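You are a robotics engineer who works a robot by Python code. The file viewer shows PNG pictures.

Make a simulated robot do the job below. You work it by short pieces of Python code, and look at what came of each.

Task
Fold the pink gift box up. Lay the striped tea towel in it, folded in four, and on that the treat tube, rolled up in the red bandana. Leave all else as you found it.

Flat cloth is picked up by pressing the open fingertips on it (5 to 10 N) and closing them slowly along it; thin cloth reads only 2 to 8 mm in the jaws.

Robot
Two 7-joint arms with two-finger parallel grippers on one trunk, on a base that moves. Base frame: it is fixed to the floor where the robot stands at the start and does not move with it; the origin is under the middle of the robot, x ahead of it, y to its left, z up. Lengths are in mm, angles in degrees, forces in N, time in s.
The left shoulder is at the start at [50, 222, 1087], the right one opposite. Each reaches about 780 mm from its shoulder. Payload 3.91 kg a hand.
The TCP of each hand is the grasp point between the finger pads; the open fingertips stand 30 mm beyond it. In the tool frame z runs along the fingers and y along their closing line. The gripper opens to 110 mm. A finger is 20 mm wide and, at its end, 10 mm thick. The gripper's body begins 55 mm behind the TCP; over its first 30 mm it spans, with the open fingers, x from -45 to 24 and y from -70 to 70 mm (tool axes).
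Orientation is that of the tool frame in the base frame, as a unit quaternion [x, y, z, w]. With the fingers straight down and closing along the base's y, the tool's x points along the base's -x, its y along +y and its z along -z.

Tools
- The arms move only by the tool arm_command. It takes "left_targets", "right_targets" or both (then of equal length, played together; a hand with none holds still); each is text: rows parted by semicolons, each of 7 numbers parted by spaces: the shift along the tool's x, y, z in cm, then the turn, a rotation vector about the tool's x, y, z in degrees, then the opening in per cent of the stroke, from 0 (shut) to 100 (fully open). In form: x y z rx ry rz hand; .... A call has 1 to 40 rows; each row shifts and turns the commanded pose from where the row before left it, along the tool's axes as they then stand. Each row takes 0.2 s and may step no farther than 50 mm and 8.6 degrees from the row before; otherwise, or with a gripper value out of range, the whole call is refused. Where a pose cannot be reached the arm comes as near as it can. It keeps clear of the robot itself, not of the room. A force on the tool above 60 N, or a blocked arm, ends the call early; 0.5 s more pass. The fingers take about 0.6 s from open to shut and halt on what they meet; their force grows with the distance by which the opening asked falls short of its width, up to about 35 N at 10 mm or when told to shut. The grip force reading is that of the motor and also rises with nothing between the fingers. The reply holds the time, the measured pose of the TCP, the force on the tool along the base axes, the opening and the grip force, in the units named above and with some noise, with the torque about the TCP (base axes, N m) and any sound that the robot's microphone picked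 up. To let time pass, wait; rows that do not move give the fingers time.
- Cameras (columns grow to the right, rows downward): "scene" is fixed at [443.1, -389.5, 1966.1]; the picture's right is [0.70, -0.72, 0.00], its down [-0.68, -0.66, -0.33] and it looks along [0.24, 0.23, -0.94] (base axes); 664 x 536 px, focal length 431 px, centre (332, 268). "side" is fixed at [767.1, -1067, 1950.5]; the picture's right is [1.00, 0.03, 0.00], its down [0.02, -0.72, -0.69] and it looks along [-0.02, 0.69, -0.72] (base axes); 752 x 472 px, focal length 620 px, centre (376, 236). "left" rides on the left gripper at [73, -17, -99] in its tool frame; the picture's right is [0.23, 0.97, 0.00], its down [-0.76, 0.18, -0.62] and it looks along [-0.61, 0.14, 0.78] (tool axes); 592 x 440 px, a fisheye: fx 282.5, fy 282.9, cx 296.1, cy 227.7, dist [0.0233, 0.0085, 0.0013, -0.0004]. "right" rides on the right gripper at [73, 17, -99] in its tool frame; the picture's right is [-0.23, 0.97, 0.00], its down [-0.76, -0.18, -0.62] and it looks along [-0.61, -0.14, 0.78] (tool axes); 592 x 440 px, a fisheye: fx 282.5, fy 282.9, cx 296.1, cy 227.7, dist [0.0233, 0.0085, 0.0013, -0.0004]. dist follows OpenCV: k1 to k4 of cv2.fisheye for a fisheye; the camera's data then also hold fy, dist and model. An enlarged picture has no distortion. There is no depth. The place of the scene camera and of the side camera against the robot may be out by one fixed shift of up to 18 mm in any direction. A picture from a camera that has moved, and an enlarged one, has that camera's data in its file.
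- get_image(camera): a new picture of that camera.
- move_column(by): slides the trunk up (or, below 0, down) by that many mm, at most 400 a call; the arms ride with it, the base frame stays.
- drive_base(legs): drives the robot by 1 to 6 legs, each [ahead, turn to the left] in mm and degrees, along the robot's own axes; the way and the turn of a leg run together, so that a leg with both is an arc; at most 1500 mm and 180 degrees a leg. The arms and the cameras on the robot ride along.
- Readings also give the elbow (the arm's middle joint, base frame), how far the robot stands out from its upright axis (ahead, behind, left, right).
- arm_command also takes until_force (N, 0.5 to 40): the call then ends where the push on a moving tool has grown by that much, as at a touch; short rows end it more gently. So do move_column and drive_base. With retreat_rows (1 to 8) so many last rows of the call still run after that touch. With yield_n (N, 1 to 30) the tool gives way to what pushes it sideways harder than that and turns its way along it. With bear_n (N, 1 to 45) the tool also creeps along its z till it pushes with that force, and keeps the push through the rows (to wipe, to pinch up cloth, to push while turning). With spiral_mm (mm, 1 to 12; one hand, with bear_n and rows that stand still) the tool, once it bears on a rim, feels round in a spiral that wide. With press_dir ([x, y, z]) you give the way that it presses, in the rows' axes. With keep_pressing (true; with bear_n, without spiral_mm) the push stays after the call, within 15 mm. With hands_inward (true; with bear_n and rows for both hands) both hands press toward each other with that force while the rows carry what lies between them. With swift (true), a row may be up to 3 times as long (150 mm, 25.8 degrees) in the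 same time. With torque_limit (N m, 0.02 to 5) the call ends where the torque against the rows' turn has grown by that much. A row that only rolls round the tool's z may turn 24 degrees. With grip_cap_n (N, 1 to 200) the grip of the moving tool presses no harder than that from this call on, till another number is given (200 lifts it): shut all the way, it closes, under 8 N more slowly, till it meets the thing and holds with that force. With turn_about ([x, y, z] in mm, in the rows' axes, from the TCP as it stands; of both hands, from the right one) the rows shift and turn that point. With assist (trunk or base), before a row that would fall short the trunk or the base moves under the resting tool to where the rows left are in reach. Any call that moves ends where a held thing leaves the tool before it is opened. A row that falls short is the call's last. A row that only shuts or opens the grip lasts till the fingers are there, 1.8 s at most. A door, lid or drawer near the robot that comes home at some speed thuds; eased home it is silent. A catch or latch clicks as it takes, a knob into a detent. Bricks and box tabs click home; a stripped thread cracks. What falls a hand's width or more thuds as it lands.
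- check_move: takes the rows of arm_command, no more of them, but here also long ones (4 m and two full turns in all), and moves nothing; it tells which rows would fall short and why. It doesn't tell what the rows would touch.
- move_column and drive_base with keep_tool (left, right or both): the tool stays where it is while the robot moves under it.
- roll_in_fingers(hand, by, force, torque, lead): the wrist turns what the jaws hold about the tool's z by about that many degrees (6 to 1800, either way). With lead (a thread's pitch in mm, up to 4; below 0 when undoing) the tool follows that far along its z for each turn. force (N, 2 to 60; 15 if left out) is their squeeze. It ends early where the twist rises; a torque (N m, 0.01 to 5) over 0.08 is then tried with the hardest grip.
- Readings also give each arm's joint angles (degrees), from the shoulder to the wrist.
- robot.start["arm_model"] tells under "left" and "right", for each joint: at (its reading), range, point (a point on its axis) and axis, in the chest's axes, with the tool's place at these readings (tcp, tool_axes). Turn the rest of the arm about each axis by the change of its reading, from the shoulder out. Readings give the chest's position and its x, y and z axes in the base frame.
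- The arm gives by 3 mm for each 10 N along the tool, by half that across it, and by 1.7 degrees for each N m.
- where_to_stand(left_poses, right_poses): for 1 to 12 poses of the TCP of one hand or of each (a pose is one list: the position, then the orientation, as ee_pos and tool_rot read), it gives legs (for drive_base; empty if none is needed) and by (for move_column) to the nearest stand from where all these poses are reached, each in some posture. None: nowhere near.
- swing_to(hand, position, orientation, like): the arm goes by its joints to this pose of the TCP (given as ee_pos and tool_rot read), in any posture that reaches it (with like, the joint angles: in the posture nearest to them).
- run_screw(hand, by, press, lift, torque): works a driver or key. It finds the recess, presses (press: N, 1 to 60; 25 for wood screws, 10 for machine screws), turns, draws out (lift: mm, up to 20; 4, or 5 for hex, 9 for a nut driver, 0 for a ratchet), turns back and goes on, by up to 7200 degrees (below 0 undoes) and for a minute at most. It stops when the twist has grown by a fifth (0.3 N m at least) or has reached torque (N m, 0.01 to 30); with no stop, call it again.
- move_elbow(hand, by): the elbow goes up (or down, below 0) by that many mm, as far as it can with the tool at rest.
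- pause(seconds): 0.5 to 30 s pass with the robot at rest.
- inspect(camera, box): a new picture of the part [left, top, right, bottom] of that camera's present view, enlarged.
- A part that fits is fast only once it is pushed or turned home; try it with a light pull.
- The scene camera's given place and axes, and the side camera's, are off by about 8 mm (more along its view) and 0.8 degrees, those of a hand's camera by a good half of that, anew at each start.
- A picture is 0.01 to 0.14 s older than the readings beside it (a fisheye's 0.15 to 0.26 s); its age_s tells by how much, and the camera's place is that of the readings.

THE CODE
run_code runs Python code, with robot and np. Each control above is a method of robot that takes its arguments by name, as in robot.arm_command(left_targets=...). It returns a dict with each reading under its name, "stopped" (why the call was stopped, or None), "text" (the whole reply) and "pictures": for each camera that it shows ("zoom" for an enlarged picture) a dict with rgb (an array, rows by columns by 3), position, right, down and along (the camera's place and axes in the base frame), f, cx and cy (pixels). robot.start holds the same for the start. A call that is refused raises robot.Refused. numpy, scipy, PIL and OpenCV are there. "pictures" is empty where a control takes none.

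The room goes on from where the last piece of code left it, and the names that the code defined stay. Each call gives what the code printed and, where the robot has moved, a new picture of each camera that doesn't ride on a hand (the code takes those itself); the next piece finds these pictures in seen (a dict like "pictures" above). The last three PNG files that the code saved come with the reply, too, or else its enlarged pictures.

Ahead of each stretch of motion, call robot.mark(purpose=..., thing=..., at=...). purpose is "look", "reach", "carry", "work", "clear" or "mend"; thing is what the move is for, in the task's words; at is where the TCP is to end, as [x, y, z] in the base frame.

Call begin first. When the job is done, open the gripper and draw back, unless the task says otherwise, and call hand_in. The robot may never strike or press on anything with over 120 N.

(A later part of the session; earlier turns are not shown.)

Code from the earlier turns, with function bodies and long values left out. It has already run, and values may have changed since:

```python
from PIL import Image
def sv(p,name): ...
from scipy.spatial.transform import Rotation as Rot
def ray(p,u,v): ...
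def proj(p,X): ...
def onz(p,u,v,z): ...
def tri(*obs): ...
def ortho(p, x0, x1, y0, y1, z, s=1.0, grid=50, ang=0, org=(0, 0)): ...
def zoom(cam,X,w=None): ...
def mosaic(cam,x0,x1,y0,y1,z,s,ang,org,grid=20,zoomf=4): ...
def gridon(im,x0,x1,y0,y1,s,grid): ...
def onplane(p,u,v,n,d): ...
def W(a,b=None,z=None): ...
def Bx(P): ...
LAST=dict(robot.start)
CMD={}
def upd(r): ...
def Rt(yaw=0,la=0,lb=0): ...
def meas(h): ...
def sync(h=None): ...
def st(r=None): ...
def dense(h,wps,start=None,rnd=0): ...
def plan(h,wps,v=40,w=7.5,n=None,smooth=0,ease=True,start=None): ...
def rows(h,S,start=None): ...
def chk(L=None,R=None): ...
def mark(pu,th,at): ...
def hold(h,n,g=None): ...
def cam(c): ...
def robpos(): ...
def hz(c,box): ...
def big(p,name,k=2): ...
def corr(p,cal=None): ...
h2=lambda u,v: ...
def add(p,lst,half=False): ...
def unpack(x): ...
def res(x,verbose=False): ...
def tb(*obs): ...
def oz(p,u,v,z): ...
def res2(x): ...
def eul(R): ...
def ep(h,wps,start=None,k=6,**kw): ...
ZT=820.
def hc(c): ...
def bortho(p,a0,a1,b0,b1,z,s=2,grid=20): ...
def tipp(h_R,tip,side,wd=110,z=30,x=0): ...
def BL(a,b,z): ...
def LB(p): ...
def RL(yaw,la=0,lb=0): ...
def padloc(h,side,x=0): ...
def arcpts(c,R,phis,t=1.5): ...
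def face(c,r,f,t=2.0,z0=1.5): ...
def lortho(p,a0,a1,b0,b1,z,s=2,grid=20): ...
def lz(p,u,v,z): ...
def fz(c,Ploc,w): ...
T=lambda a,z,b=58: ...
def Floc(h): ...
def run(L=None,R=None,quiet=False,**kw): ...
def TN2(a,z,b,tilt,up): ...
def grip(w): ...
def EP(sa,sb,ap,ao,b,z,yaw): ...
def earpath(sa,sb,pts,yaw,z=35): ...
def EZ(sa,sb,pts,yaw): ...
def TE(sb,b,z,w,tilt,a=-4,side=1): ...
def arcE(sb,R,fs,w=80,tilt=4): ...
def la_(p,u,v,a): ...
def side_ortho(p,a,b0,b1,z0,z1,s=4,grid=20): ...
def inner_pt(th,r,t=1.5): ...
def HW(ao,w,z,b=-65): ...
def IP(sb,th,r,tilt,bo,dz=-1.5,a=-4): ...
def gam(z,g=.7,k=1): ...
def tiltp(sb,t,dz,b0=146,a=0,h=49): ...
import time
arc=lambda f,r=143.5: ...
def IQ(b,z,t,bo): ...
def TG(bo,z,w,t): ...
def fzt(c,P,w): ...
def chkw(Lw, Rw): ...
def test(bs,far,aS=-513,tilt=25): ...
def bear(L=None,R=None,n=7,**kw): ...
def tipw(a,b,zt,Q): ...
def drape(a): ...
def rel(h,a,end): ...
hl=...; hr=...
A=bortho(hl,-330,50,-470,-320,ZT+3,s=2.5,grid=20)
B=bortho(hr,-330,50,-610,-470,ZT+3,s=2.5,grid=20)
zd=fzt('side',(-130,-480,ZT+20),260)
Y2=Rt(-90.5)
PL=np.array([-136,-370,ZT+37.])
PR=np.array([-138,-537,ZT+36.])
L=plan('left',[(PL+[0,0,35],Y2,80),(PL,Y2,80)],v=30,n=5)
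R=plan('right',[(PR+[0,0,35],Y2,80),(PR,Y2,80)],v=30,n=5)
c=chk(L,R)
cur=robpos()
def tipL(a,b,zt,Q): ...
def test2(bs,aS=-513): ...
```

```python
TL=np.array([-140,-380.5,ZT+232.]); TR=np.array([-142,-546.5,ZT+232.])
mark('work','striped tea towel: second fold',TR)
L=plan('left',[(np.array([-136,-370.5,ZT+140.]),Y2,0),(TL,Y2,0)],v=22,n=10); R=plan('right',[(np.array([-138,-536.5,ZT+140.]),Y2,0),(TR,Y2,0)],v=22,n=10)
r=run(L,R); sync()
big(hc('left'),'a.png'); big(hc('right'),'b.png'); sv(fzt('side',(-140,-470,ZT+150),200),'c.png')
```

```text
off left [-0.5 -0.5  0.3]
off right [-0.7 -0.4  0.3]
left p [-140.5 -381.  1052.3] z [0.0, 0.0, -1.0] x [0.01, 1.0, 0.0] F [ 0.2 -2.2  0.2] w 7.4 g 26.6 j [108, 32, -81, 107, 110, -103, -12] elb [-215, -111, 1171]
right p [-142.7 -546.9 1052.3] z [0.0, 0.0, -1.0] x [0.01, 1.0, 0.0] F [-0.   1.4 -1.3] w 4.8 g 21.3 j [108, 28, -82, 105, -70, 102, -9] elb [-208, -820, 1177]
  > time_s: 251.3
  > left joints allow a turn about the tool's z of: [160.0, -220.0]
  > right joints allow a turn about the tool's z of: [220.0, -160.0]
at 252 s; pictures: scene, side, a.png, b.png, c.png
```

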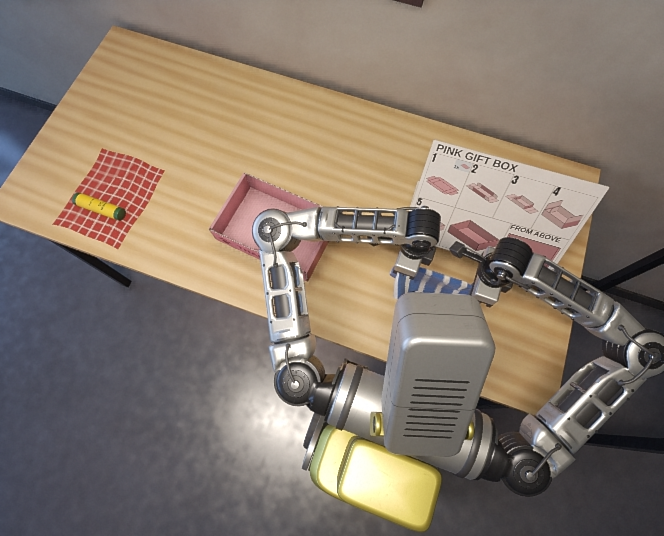

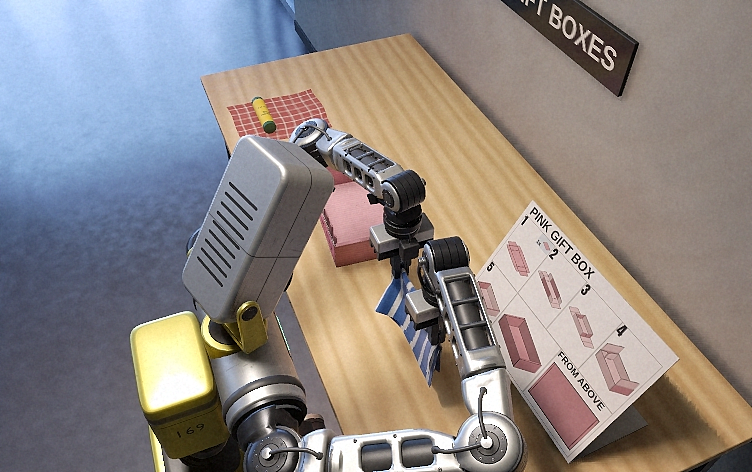

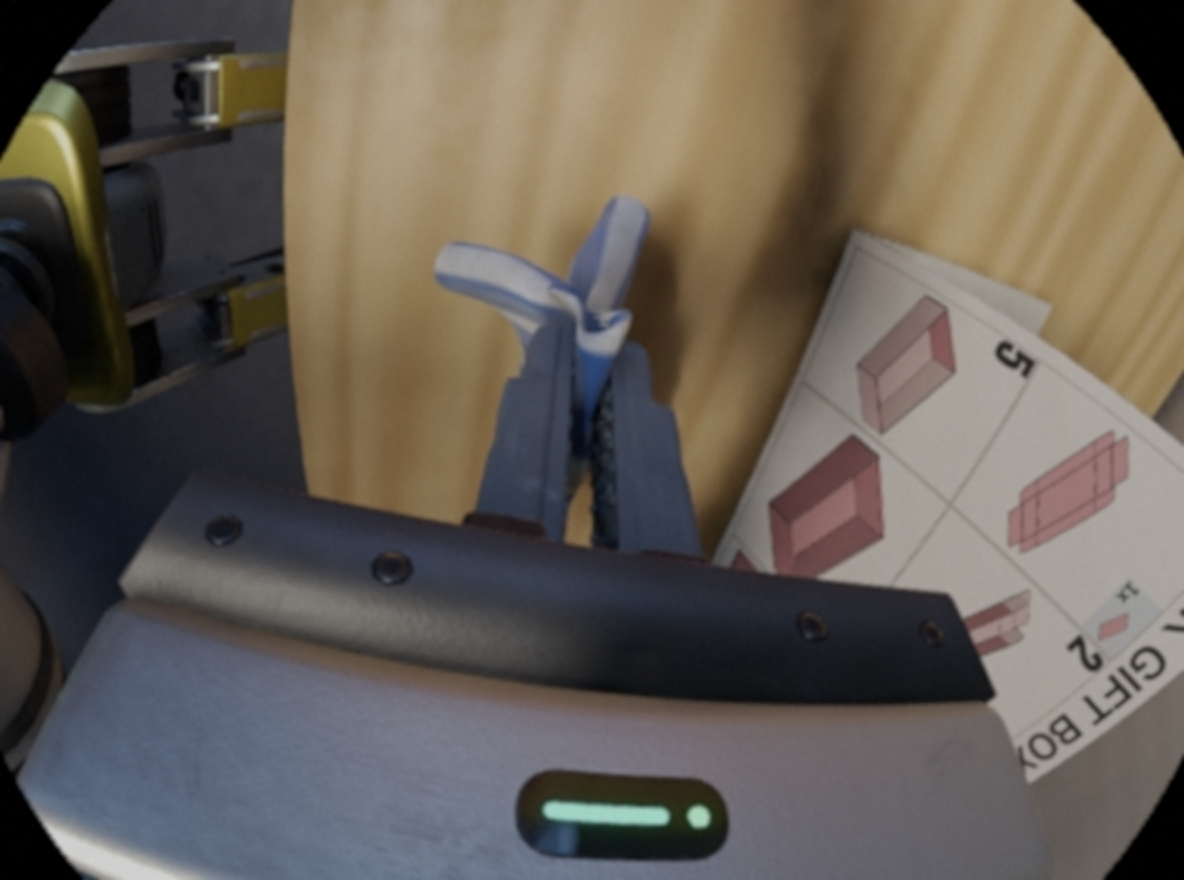

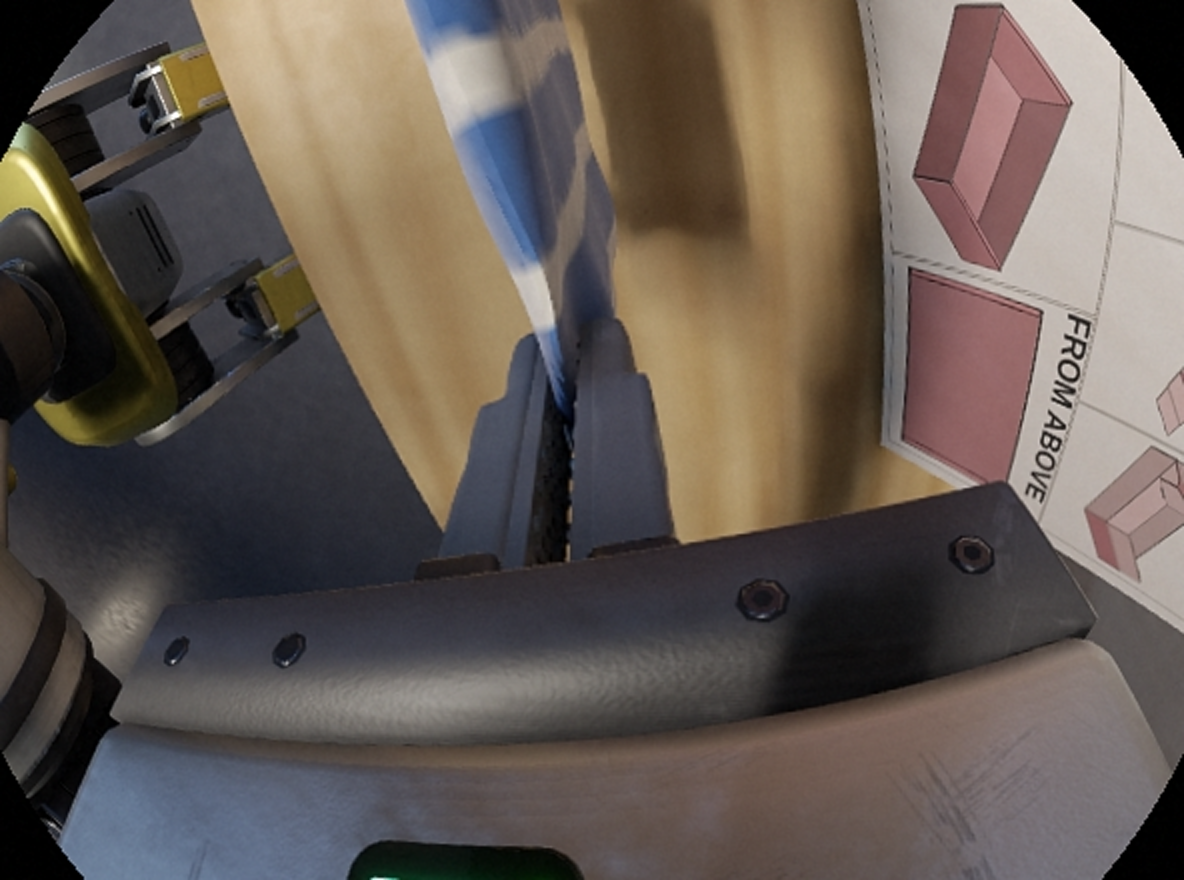

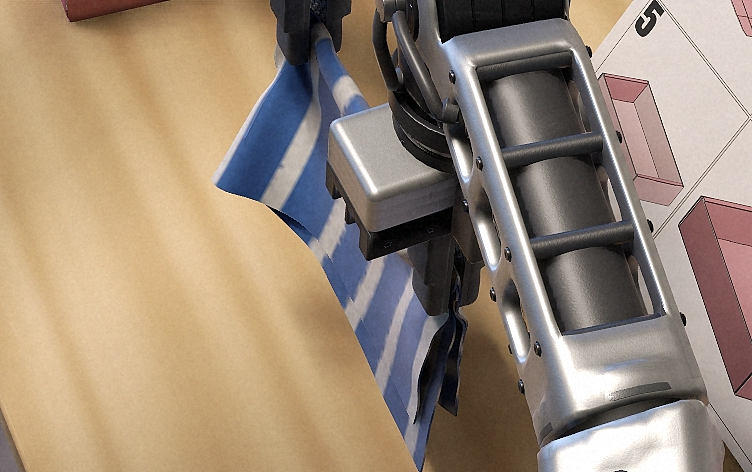

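```python
hl=hc('left'); hr=hc('right'); zd=fzt('side',(-140,-470,ZT+120),240); zs=fzt('scene',(-140,-440,ZT+150),110)
sv(zd,'a.png'); sv(zs,'b.png')
G0L=hz('left',[240,130,360,250]); G0R=hz('right',[230,120,350,240])
Image.fromarray(np.hstack([G0L['rgb'],G0R['rgb']])).save('c.png')
z1=fzt('side',(-140,-470,ZT+150),200); print(tb((hl,220,132),(z1,216,185)))
```

```text
(array([-198.1, -389.9,  944.7]), array([0.6, 0.6]))
at 253 s; pictures: a.png, b.png, c.png
```

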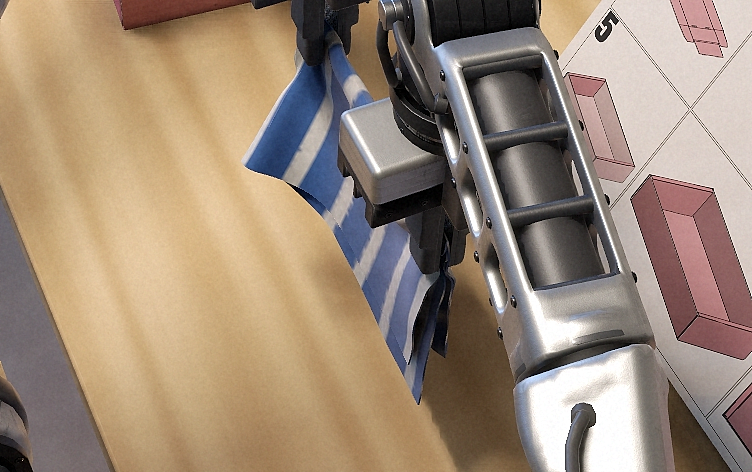

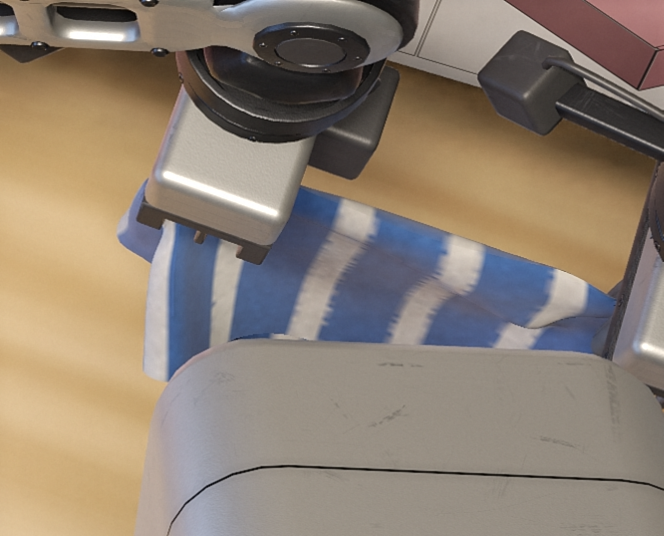

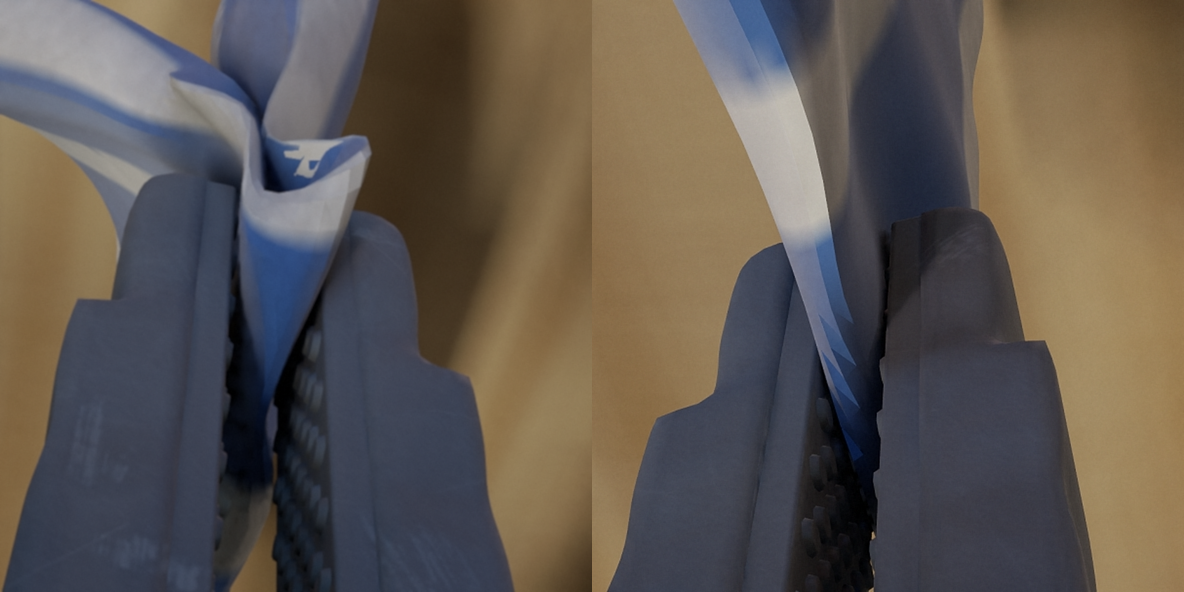

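```python
mark('carry','striped tea towel',np.array([-141,153,ZT+232]))
r=upd(robot.drive_base(legs=[[-165,0]])); print(r['stopped'],robpos()); sync(); st(r)
G1L=hz('left',[240,130,360,250]); G1R=hz('right',[230,120,350,240])
Image.fromarray(np.vstack([np.hstack([G0L['rgb'],G0R['rgb']]),np.hstack([G1L['rgb'],G1R['rgb']])])).save('c.png')
```

```text
None (array([-681.8, -472. ]), -0.6000000000000014)
left p [-310.2 -381.1 1053. ] z [0.01, -0.0, -1.0] x [0.01, 1.0, -0.0] F [-1.1 -1.8  0.4] w 7.7 g 26.9 j [108, 32, -81, 107, 110, -103, -12] elb [-382, -111, 1171]
right p [-312.5 -546.9 1052.7] z [0.0, 0.0, -1.0] x [0.02, 1.0, 0.0] F [ 0.3  1.8 -0.8] w 4.8 g 21.0 j [108, 28, -82, 105, -70, 102, -9] elb [-376, -821, 1177]
  > time_s: 254.1
at 254 s; pictures: scene, side, c.png
```

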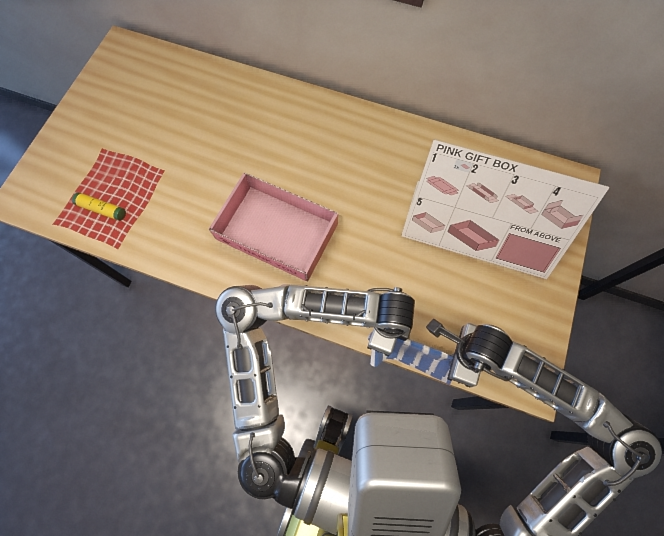

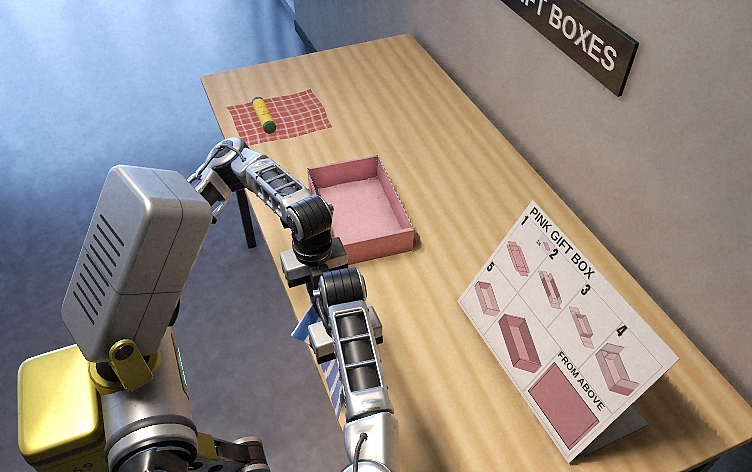

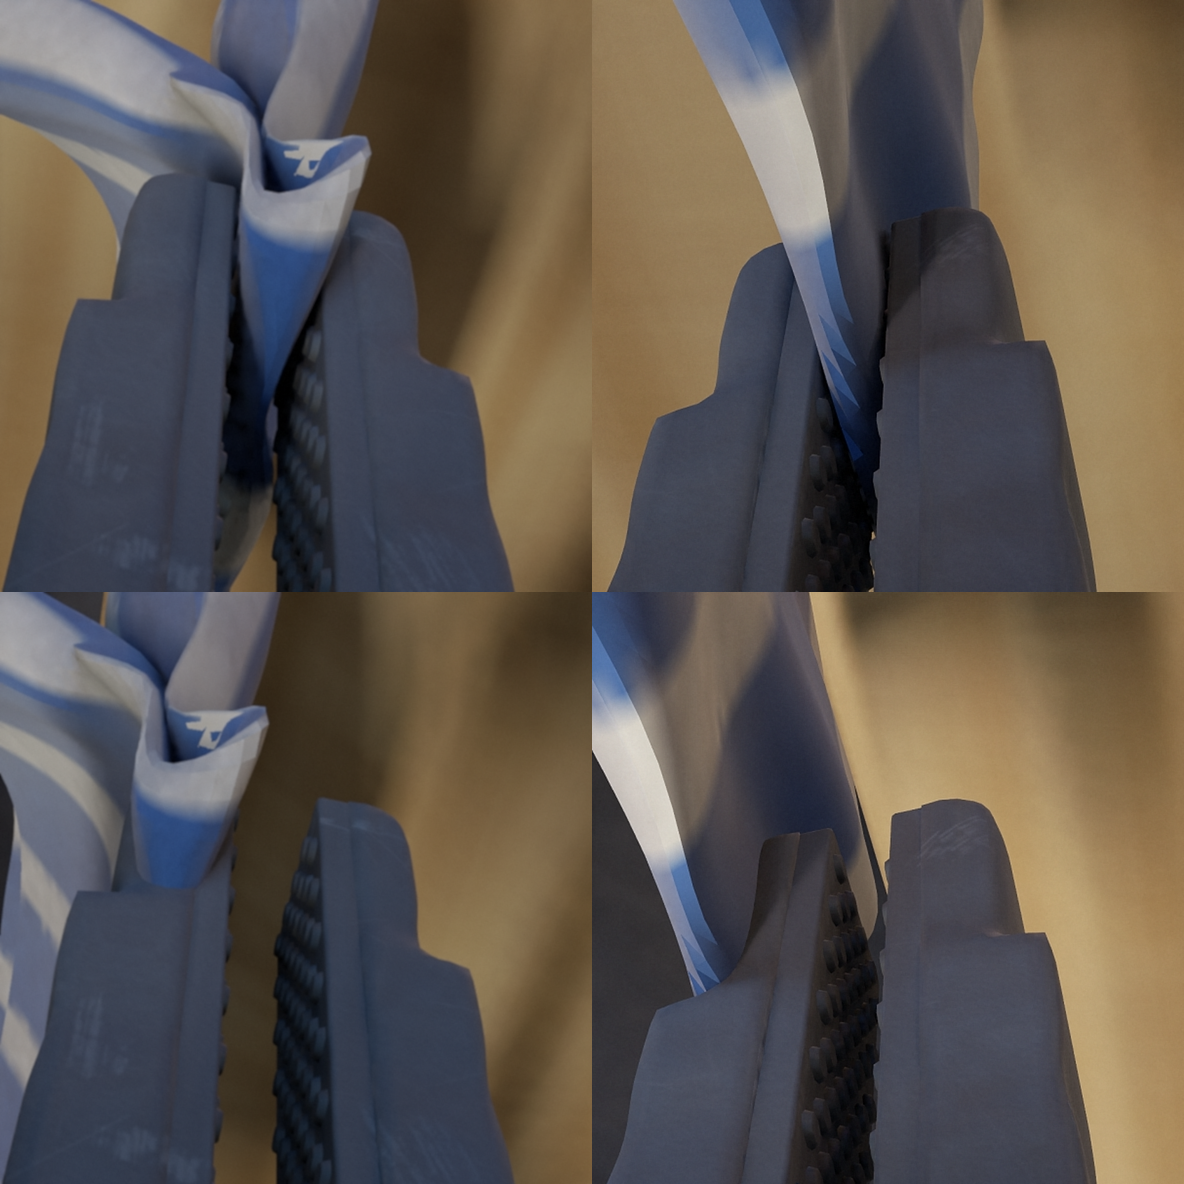

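```python
time.sleep(.5)
G1L=hz('left',[240,130,360,250]); G1R=hz('right',[230,120,350,240]); print(G1L.get('age_s'),G1R.get('age_s'))
Image.fromarray(np.vstack([np.hstack([G0L['rgb'],G0R['rgb']]),np.hstack([G1L['rgb'],G1R['rgb']])])).save('c.png')
```

```text
0.182 0.25
at 257 s; pictures: c.png
```

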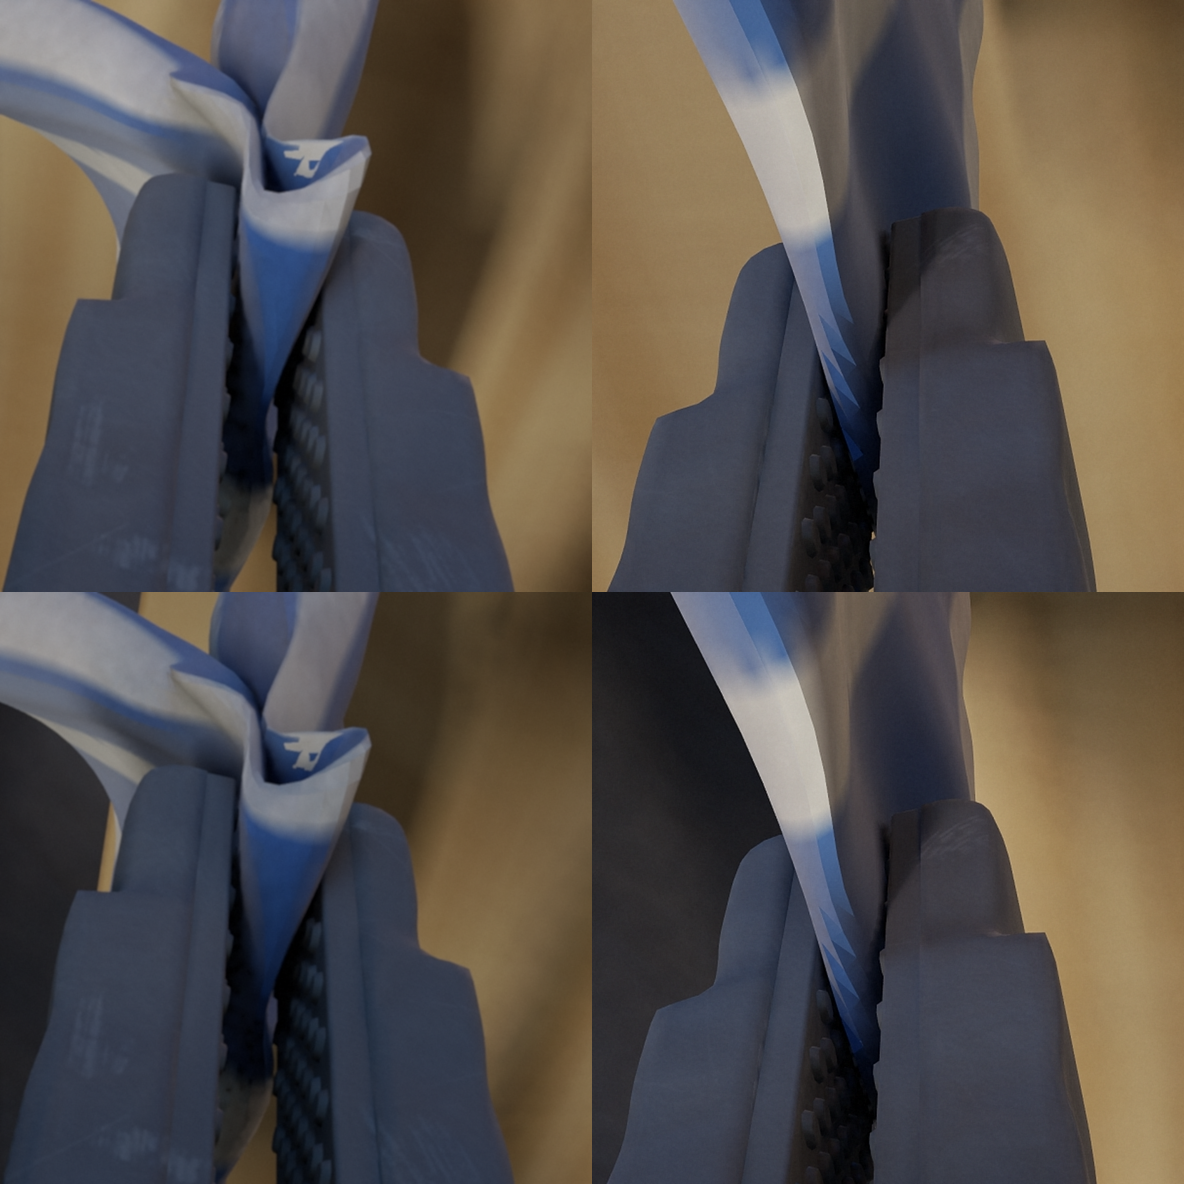

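```python
cur=robpos()
def xf(S,stand):
    (a,b),h=cur; Rz=Rot.from_euler('z',h-stand[2],degrees=True)
    return [(Rz.apply(p-[stand[0],stand[1],0])+[a,b,0],Rz*Q,g) for p,Q,g in S]
def boxp(b): return [(tipL(a,b,z,RL(-90,t)),RL(-90,t),0) for a,z,t in [(-45,200,0),(-58,122,4),(-15,62,12),(30,16,20),(52,70,16),(55,120,5)]]
for stand in [(-513,220,0),(-513,220,-10),(-513,220,-18),(-505,205,-12)]:
    print(stand); chk(L=xf(boxp(83),stand),R=xf(boxp(-83),stand))
```

```text
(-513, 220, 0)
left hand would fall short: row 4, 5, 6 (row 4: joint 2 at its end (1 is at the shoulder); short by 54.0 mm and 6.0 degrees; no clear posture reaches the last pose from here; it does with the base 200.0 mm ahead and 0.0 to the left and the trunk moved by 150.0; it does with the tool turned by [-28.0, -9.0, 3.0] degrees about the base axes; with assist the robot looks for a place from which the rows are in reach)
(-513, 220, -10)
every row is in reach
(-513, 220, -18)
every row is in reach
(-505, 205, -12)
every row is in reach
at 257 s; pictures: scene, side
```

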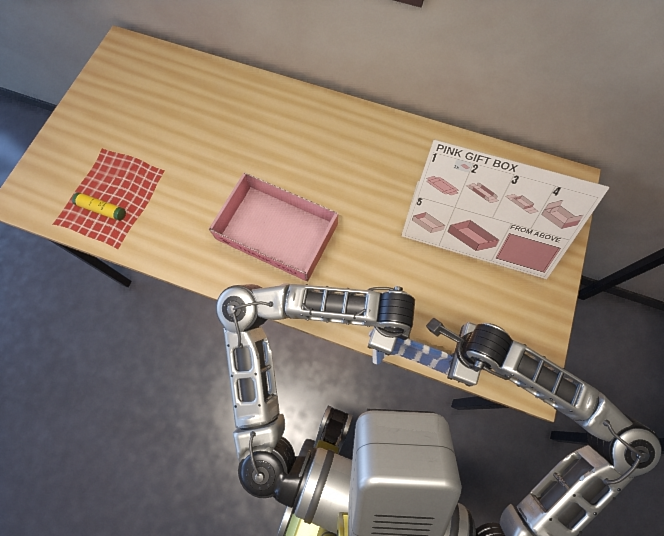

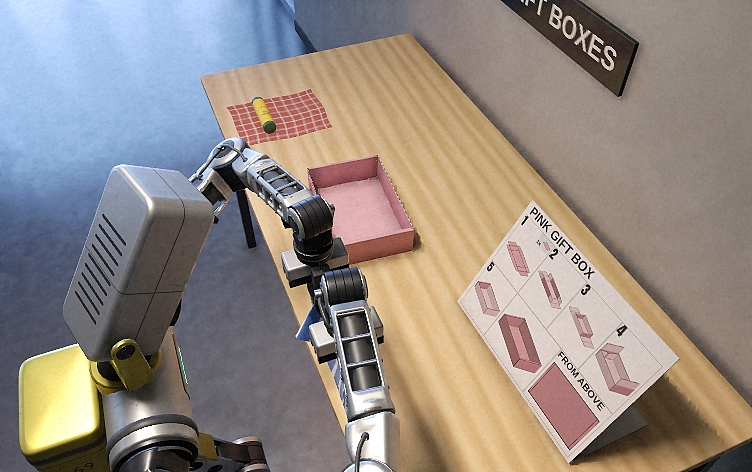

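```python
(a0,b0),h0=robpos()
mark('carry','striped tea towel',np.array([-150,152,ZT+232]))
r=upd(robot.drive_base(legs=[[0,float(90-h0)],[605,0],[180,-103]])); print(r['stopped'],robpos())
(a1,b1),h1=robpos()
if not r['stopped'] and abs(-513-a1)>8:
    r=upd(robot.drive_base(legs=[[float((-513-a1)/np.cos(np.radians(13))),float(-13-h1)]])); print(r['stopped'],robpos())
sync(); st(r); time.sleep(.5)
p=(meas('left')[0]+meas('right')[0])/2
hl=hc('left'); hr=hc('right'); zd=fzt('side',p-[0,0,80],130); zs=fzt('scene',p-[0,0,80],130)
sv(zd,'a.png'); sv(zs,'b.png'); big(hl,'c.png')
```

```text
None (array([-559.8,  222.9]), -15.5)
None (array([-512.1,  207.4]), -12.9)
left p [-123.5  219.3 1051.5] z [0.0, -0.0, -1.0] x [0.23, 0.97, -0.0] F [ 0.1 -0.2 -0.2] w 7.2 g 25.3 j [107, 32, -81, 107, 110, -103, -12] elb [-136, 499, 1171]
right p [-161.5   59.6 1051.1] z [0.0, 0.0, -1.0] x [0.24, 0.97, 0.0] F [ 0.2 -0.5 -0.5] w 4.3 g 35.1 j [108, 28, -82, 105, -70, 102, -9] elb [-285, -193, 1176]
  > time_s: 270.4
at 271 s; pictures: scene, side, a.png, b.png, c.png
```

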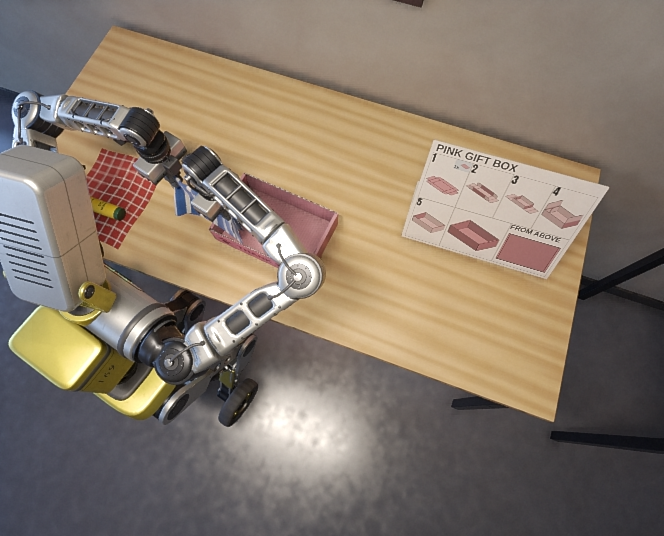

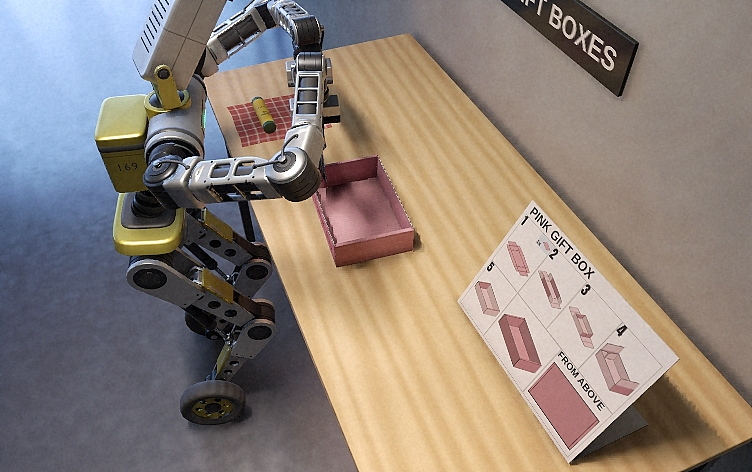

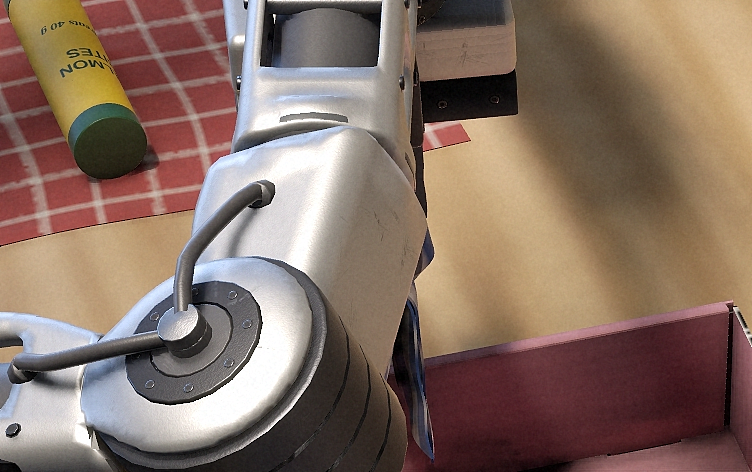

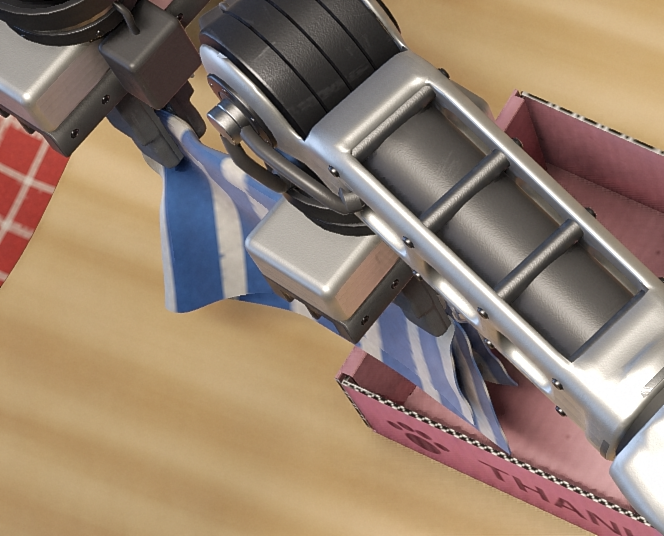

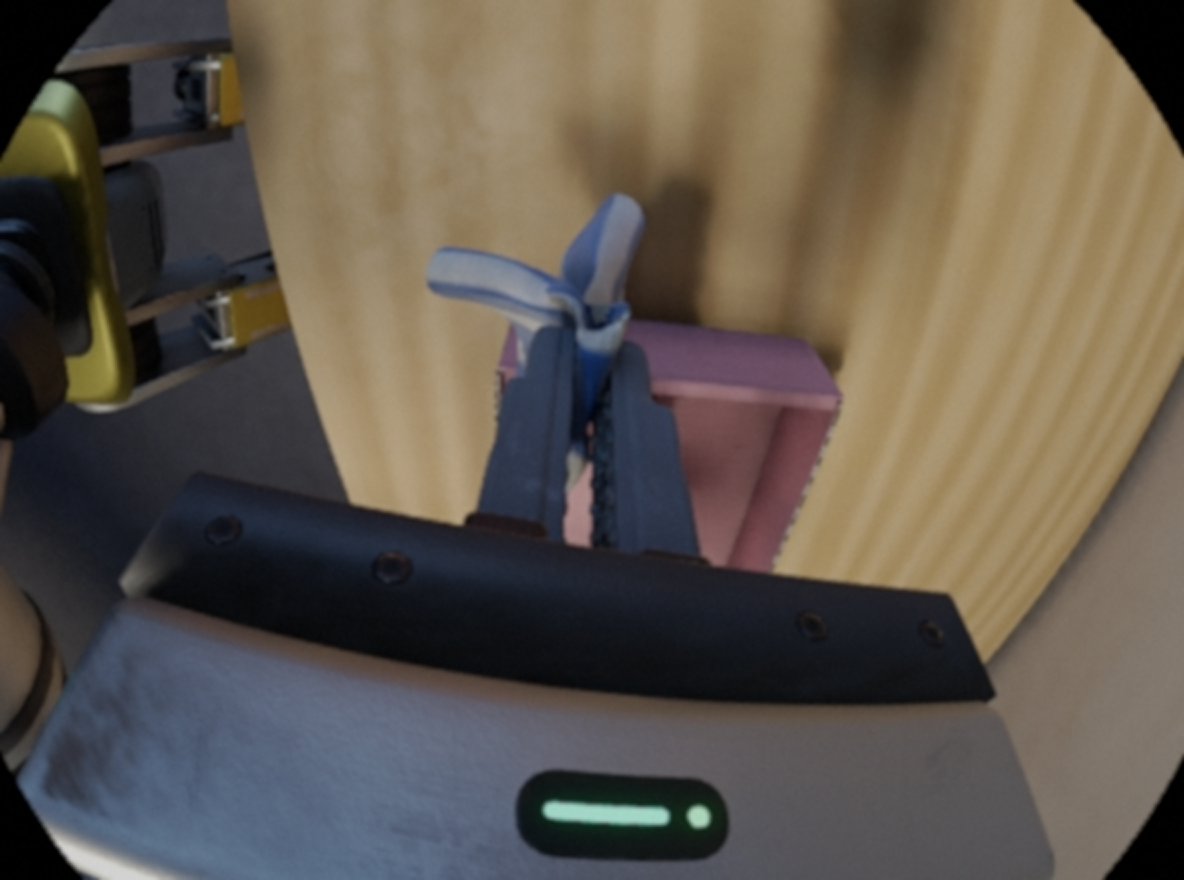

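```python
print(tb((zs,510,452),(zd,433,458)), tb((zs,517,385),(zd,433,458)), tb((zs,172,311),(hl,216,135)))
SP=np.linalg.norm(meas('left')[0]-meas('right')[0]); print(SP)
def two(a,z,t,g=0,b0=1):
    Q=RL(-90,t); return (tipL(a,b0+SP/2,z,Q),Q,g),(tipL(a,b0-SP/2,z,Q),Q,g)
wl,wr=two(-45,195,0)
mark('carry','striped tea towel',wr[0])
r=run(plan('left',[wl],n=7),plan('right',[wr],n=7)); time.sleep(.6)
p=(meas('left')[0]+meas('right')[0])/2
hl=hc('left'); hr=hc('right'); zd=fzt('side',p-[0,0,100],150); zs=fzt('scene',p-[0,0,100],150)
sv(zd,'a.png'); sv(zs,'b.png'); big(hl,'c.png')
```

```text
(array([-173.1,   32.3,  930.5]), array([16., 16.])) (array([-152.9,   45.4,  923.2]), array([0.9, 0.9])) (array([-184. ,  221.2,  946.8]), array([1.3, 1.3]))
164.20158342720092
off left [-0.2  0.1  0.1]
off right [-0.4  0.4  0. ]
left p [-127.8   75.8 1045.1] z [-0.0, 0.0, -1.0] x [0.1, 0.99, 0.0] F [-0.5 -0.1  0. ] w 7.2 g 25.2 j [108, 5, -84, 82, 107, -99, -3] elb [-133, 359, 1183]
right p [-144.1  -87.2 1045. ] z [-0.0, 0.0, -1.0] x [0.1, 0.99, 0.0] F [ 0.2  3.  -0.2] w 4.3 g 35.2 j [108, 48, -85, 102, -74, 105, -40] elb [-357, -264, 1154]
  > time_s: 272.9
  > left joints allow a turn about the tool's z of: [170.0, -200.0]
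  > right joints allow a turn about the tool's z of: [220.0, -130.0]
at 274 s; pictures: scene, side, a.png, b.png, c.png
```

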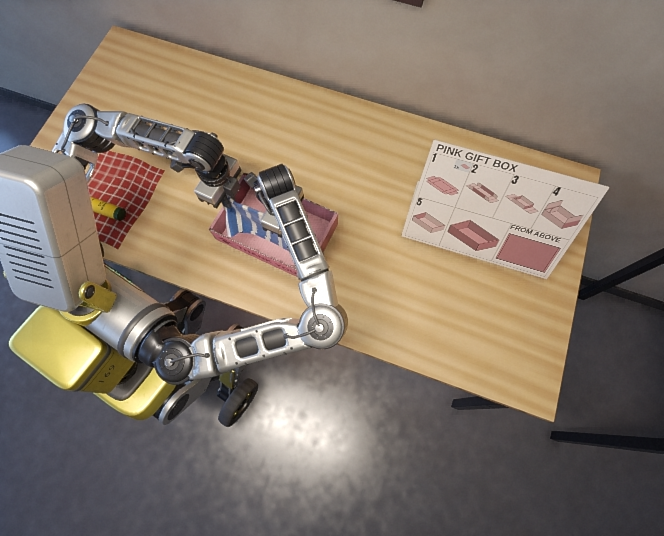

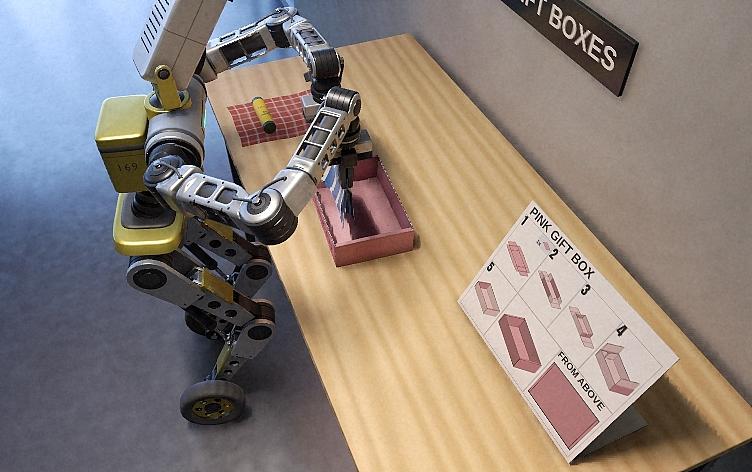

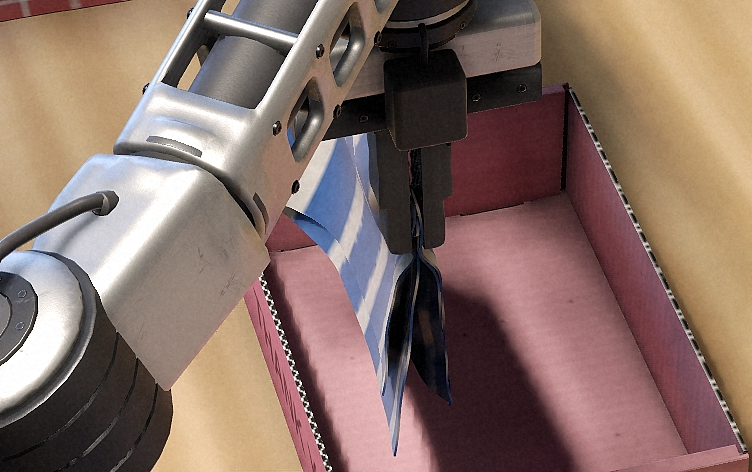

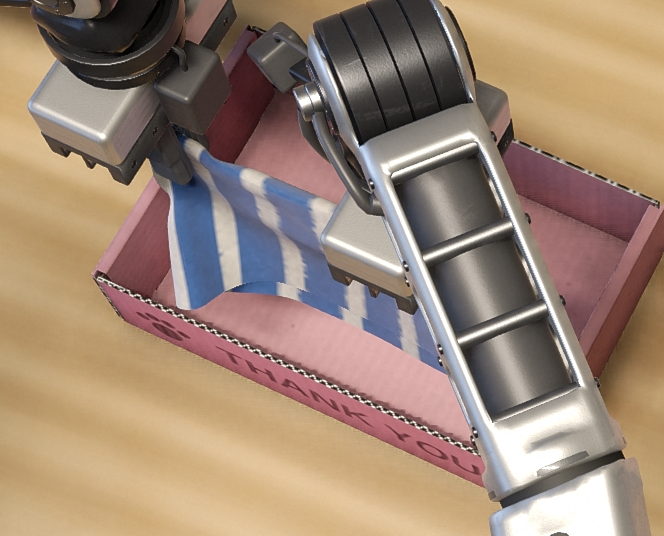

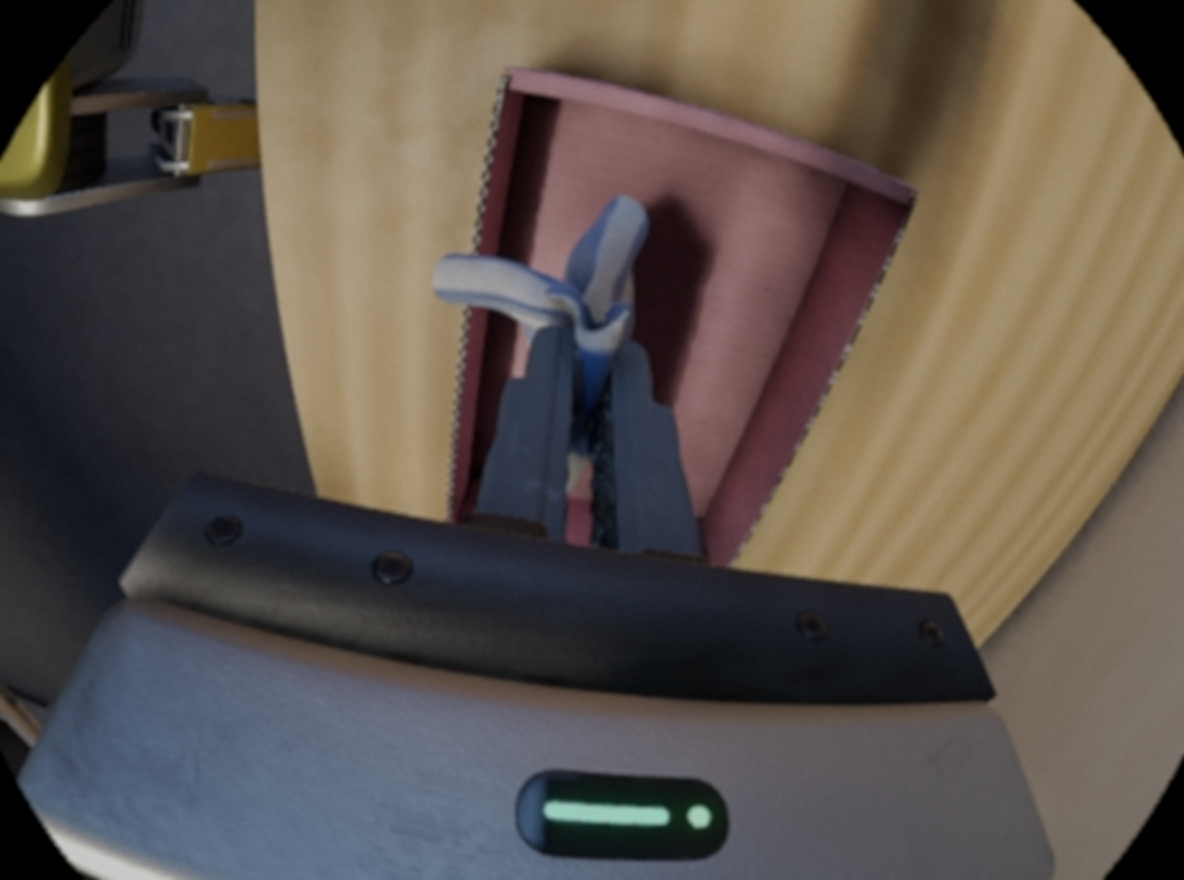

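```python
P=[(-48,160,2),(-60,118,9),(-57,102,13),(-32,86,15),(3,55,16),(30,25,16),(38,16,16)]
L=plan('left',[two(*x)[0] for x in P],v=18,n=15); R=plan('right',[two(*x)[1] for x in P],v=18,n=15)
c=chk(L,R)
if 'every row' in c['text']:
    mark('carry','striped tea towel: lay it in the box',R[-1][0])
    r=run(L,R); time.sleep(.6)
    hl=hc('left'); hr=hc('right'); zd=fz('side',(0,0,20),150); zs=fz('scene',(0,0,20),150)
    big(hr,'a.png'); sv(zs,'b.png'); big(hl,'c.png')
```

```text
every row is in reach
off left [-0.1  0.1  0.6]
off right [0.4 0.5 1.1]
left p [-36.9  66.9 865.4] z [-0.27, 0.03, -0.96] x [0.1, 0.99, 0.0] F [-1.5 -1.5  0.8] w 7.2 g 25.4 j [86, -5, -93, 45, 102, -94, -33] elb [-134, 307, 1070]
right p [-52.5 -96.1 865.9] z [-0.27, 0.02, -0.96] x [0.1, 1.0, -0.0] F [-1.   1.5  2.8] w 4.3 g 34.7 j [88, 28, -96, 64, -81, 98, -61] elb [-271, -197, 1080]
  > time_s: 278.1
  > left joints allow a turn about the tool's z of: [140.0, -210.0]
  > right joints allow a turn about the tool's z of: [230.0, -110.0]
at 278 s; pictures: scene, side, a.png, b.png, c.png
```

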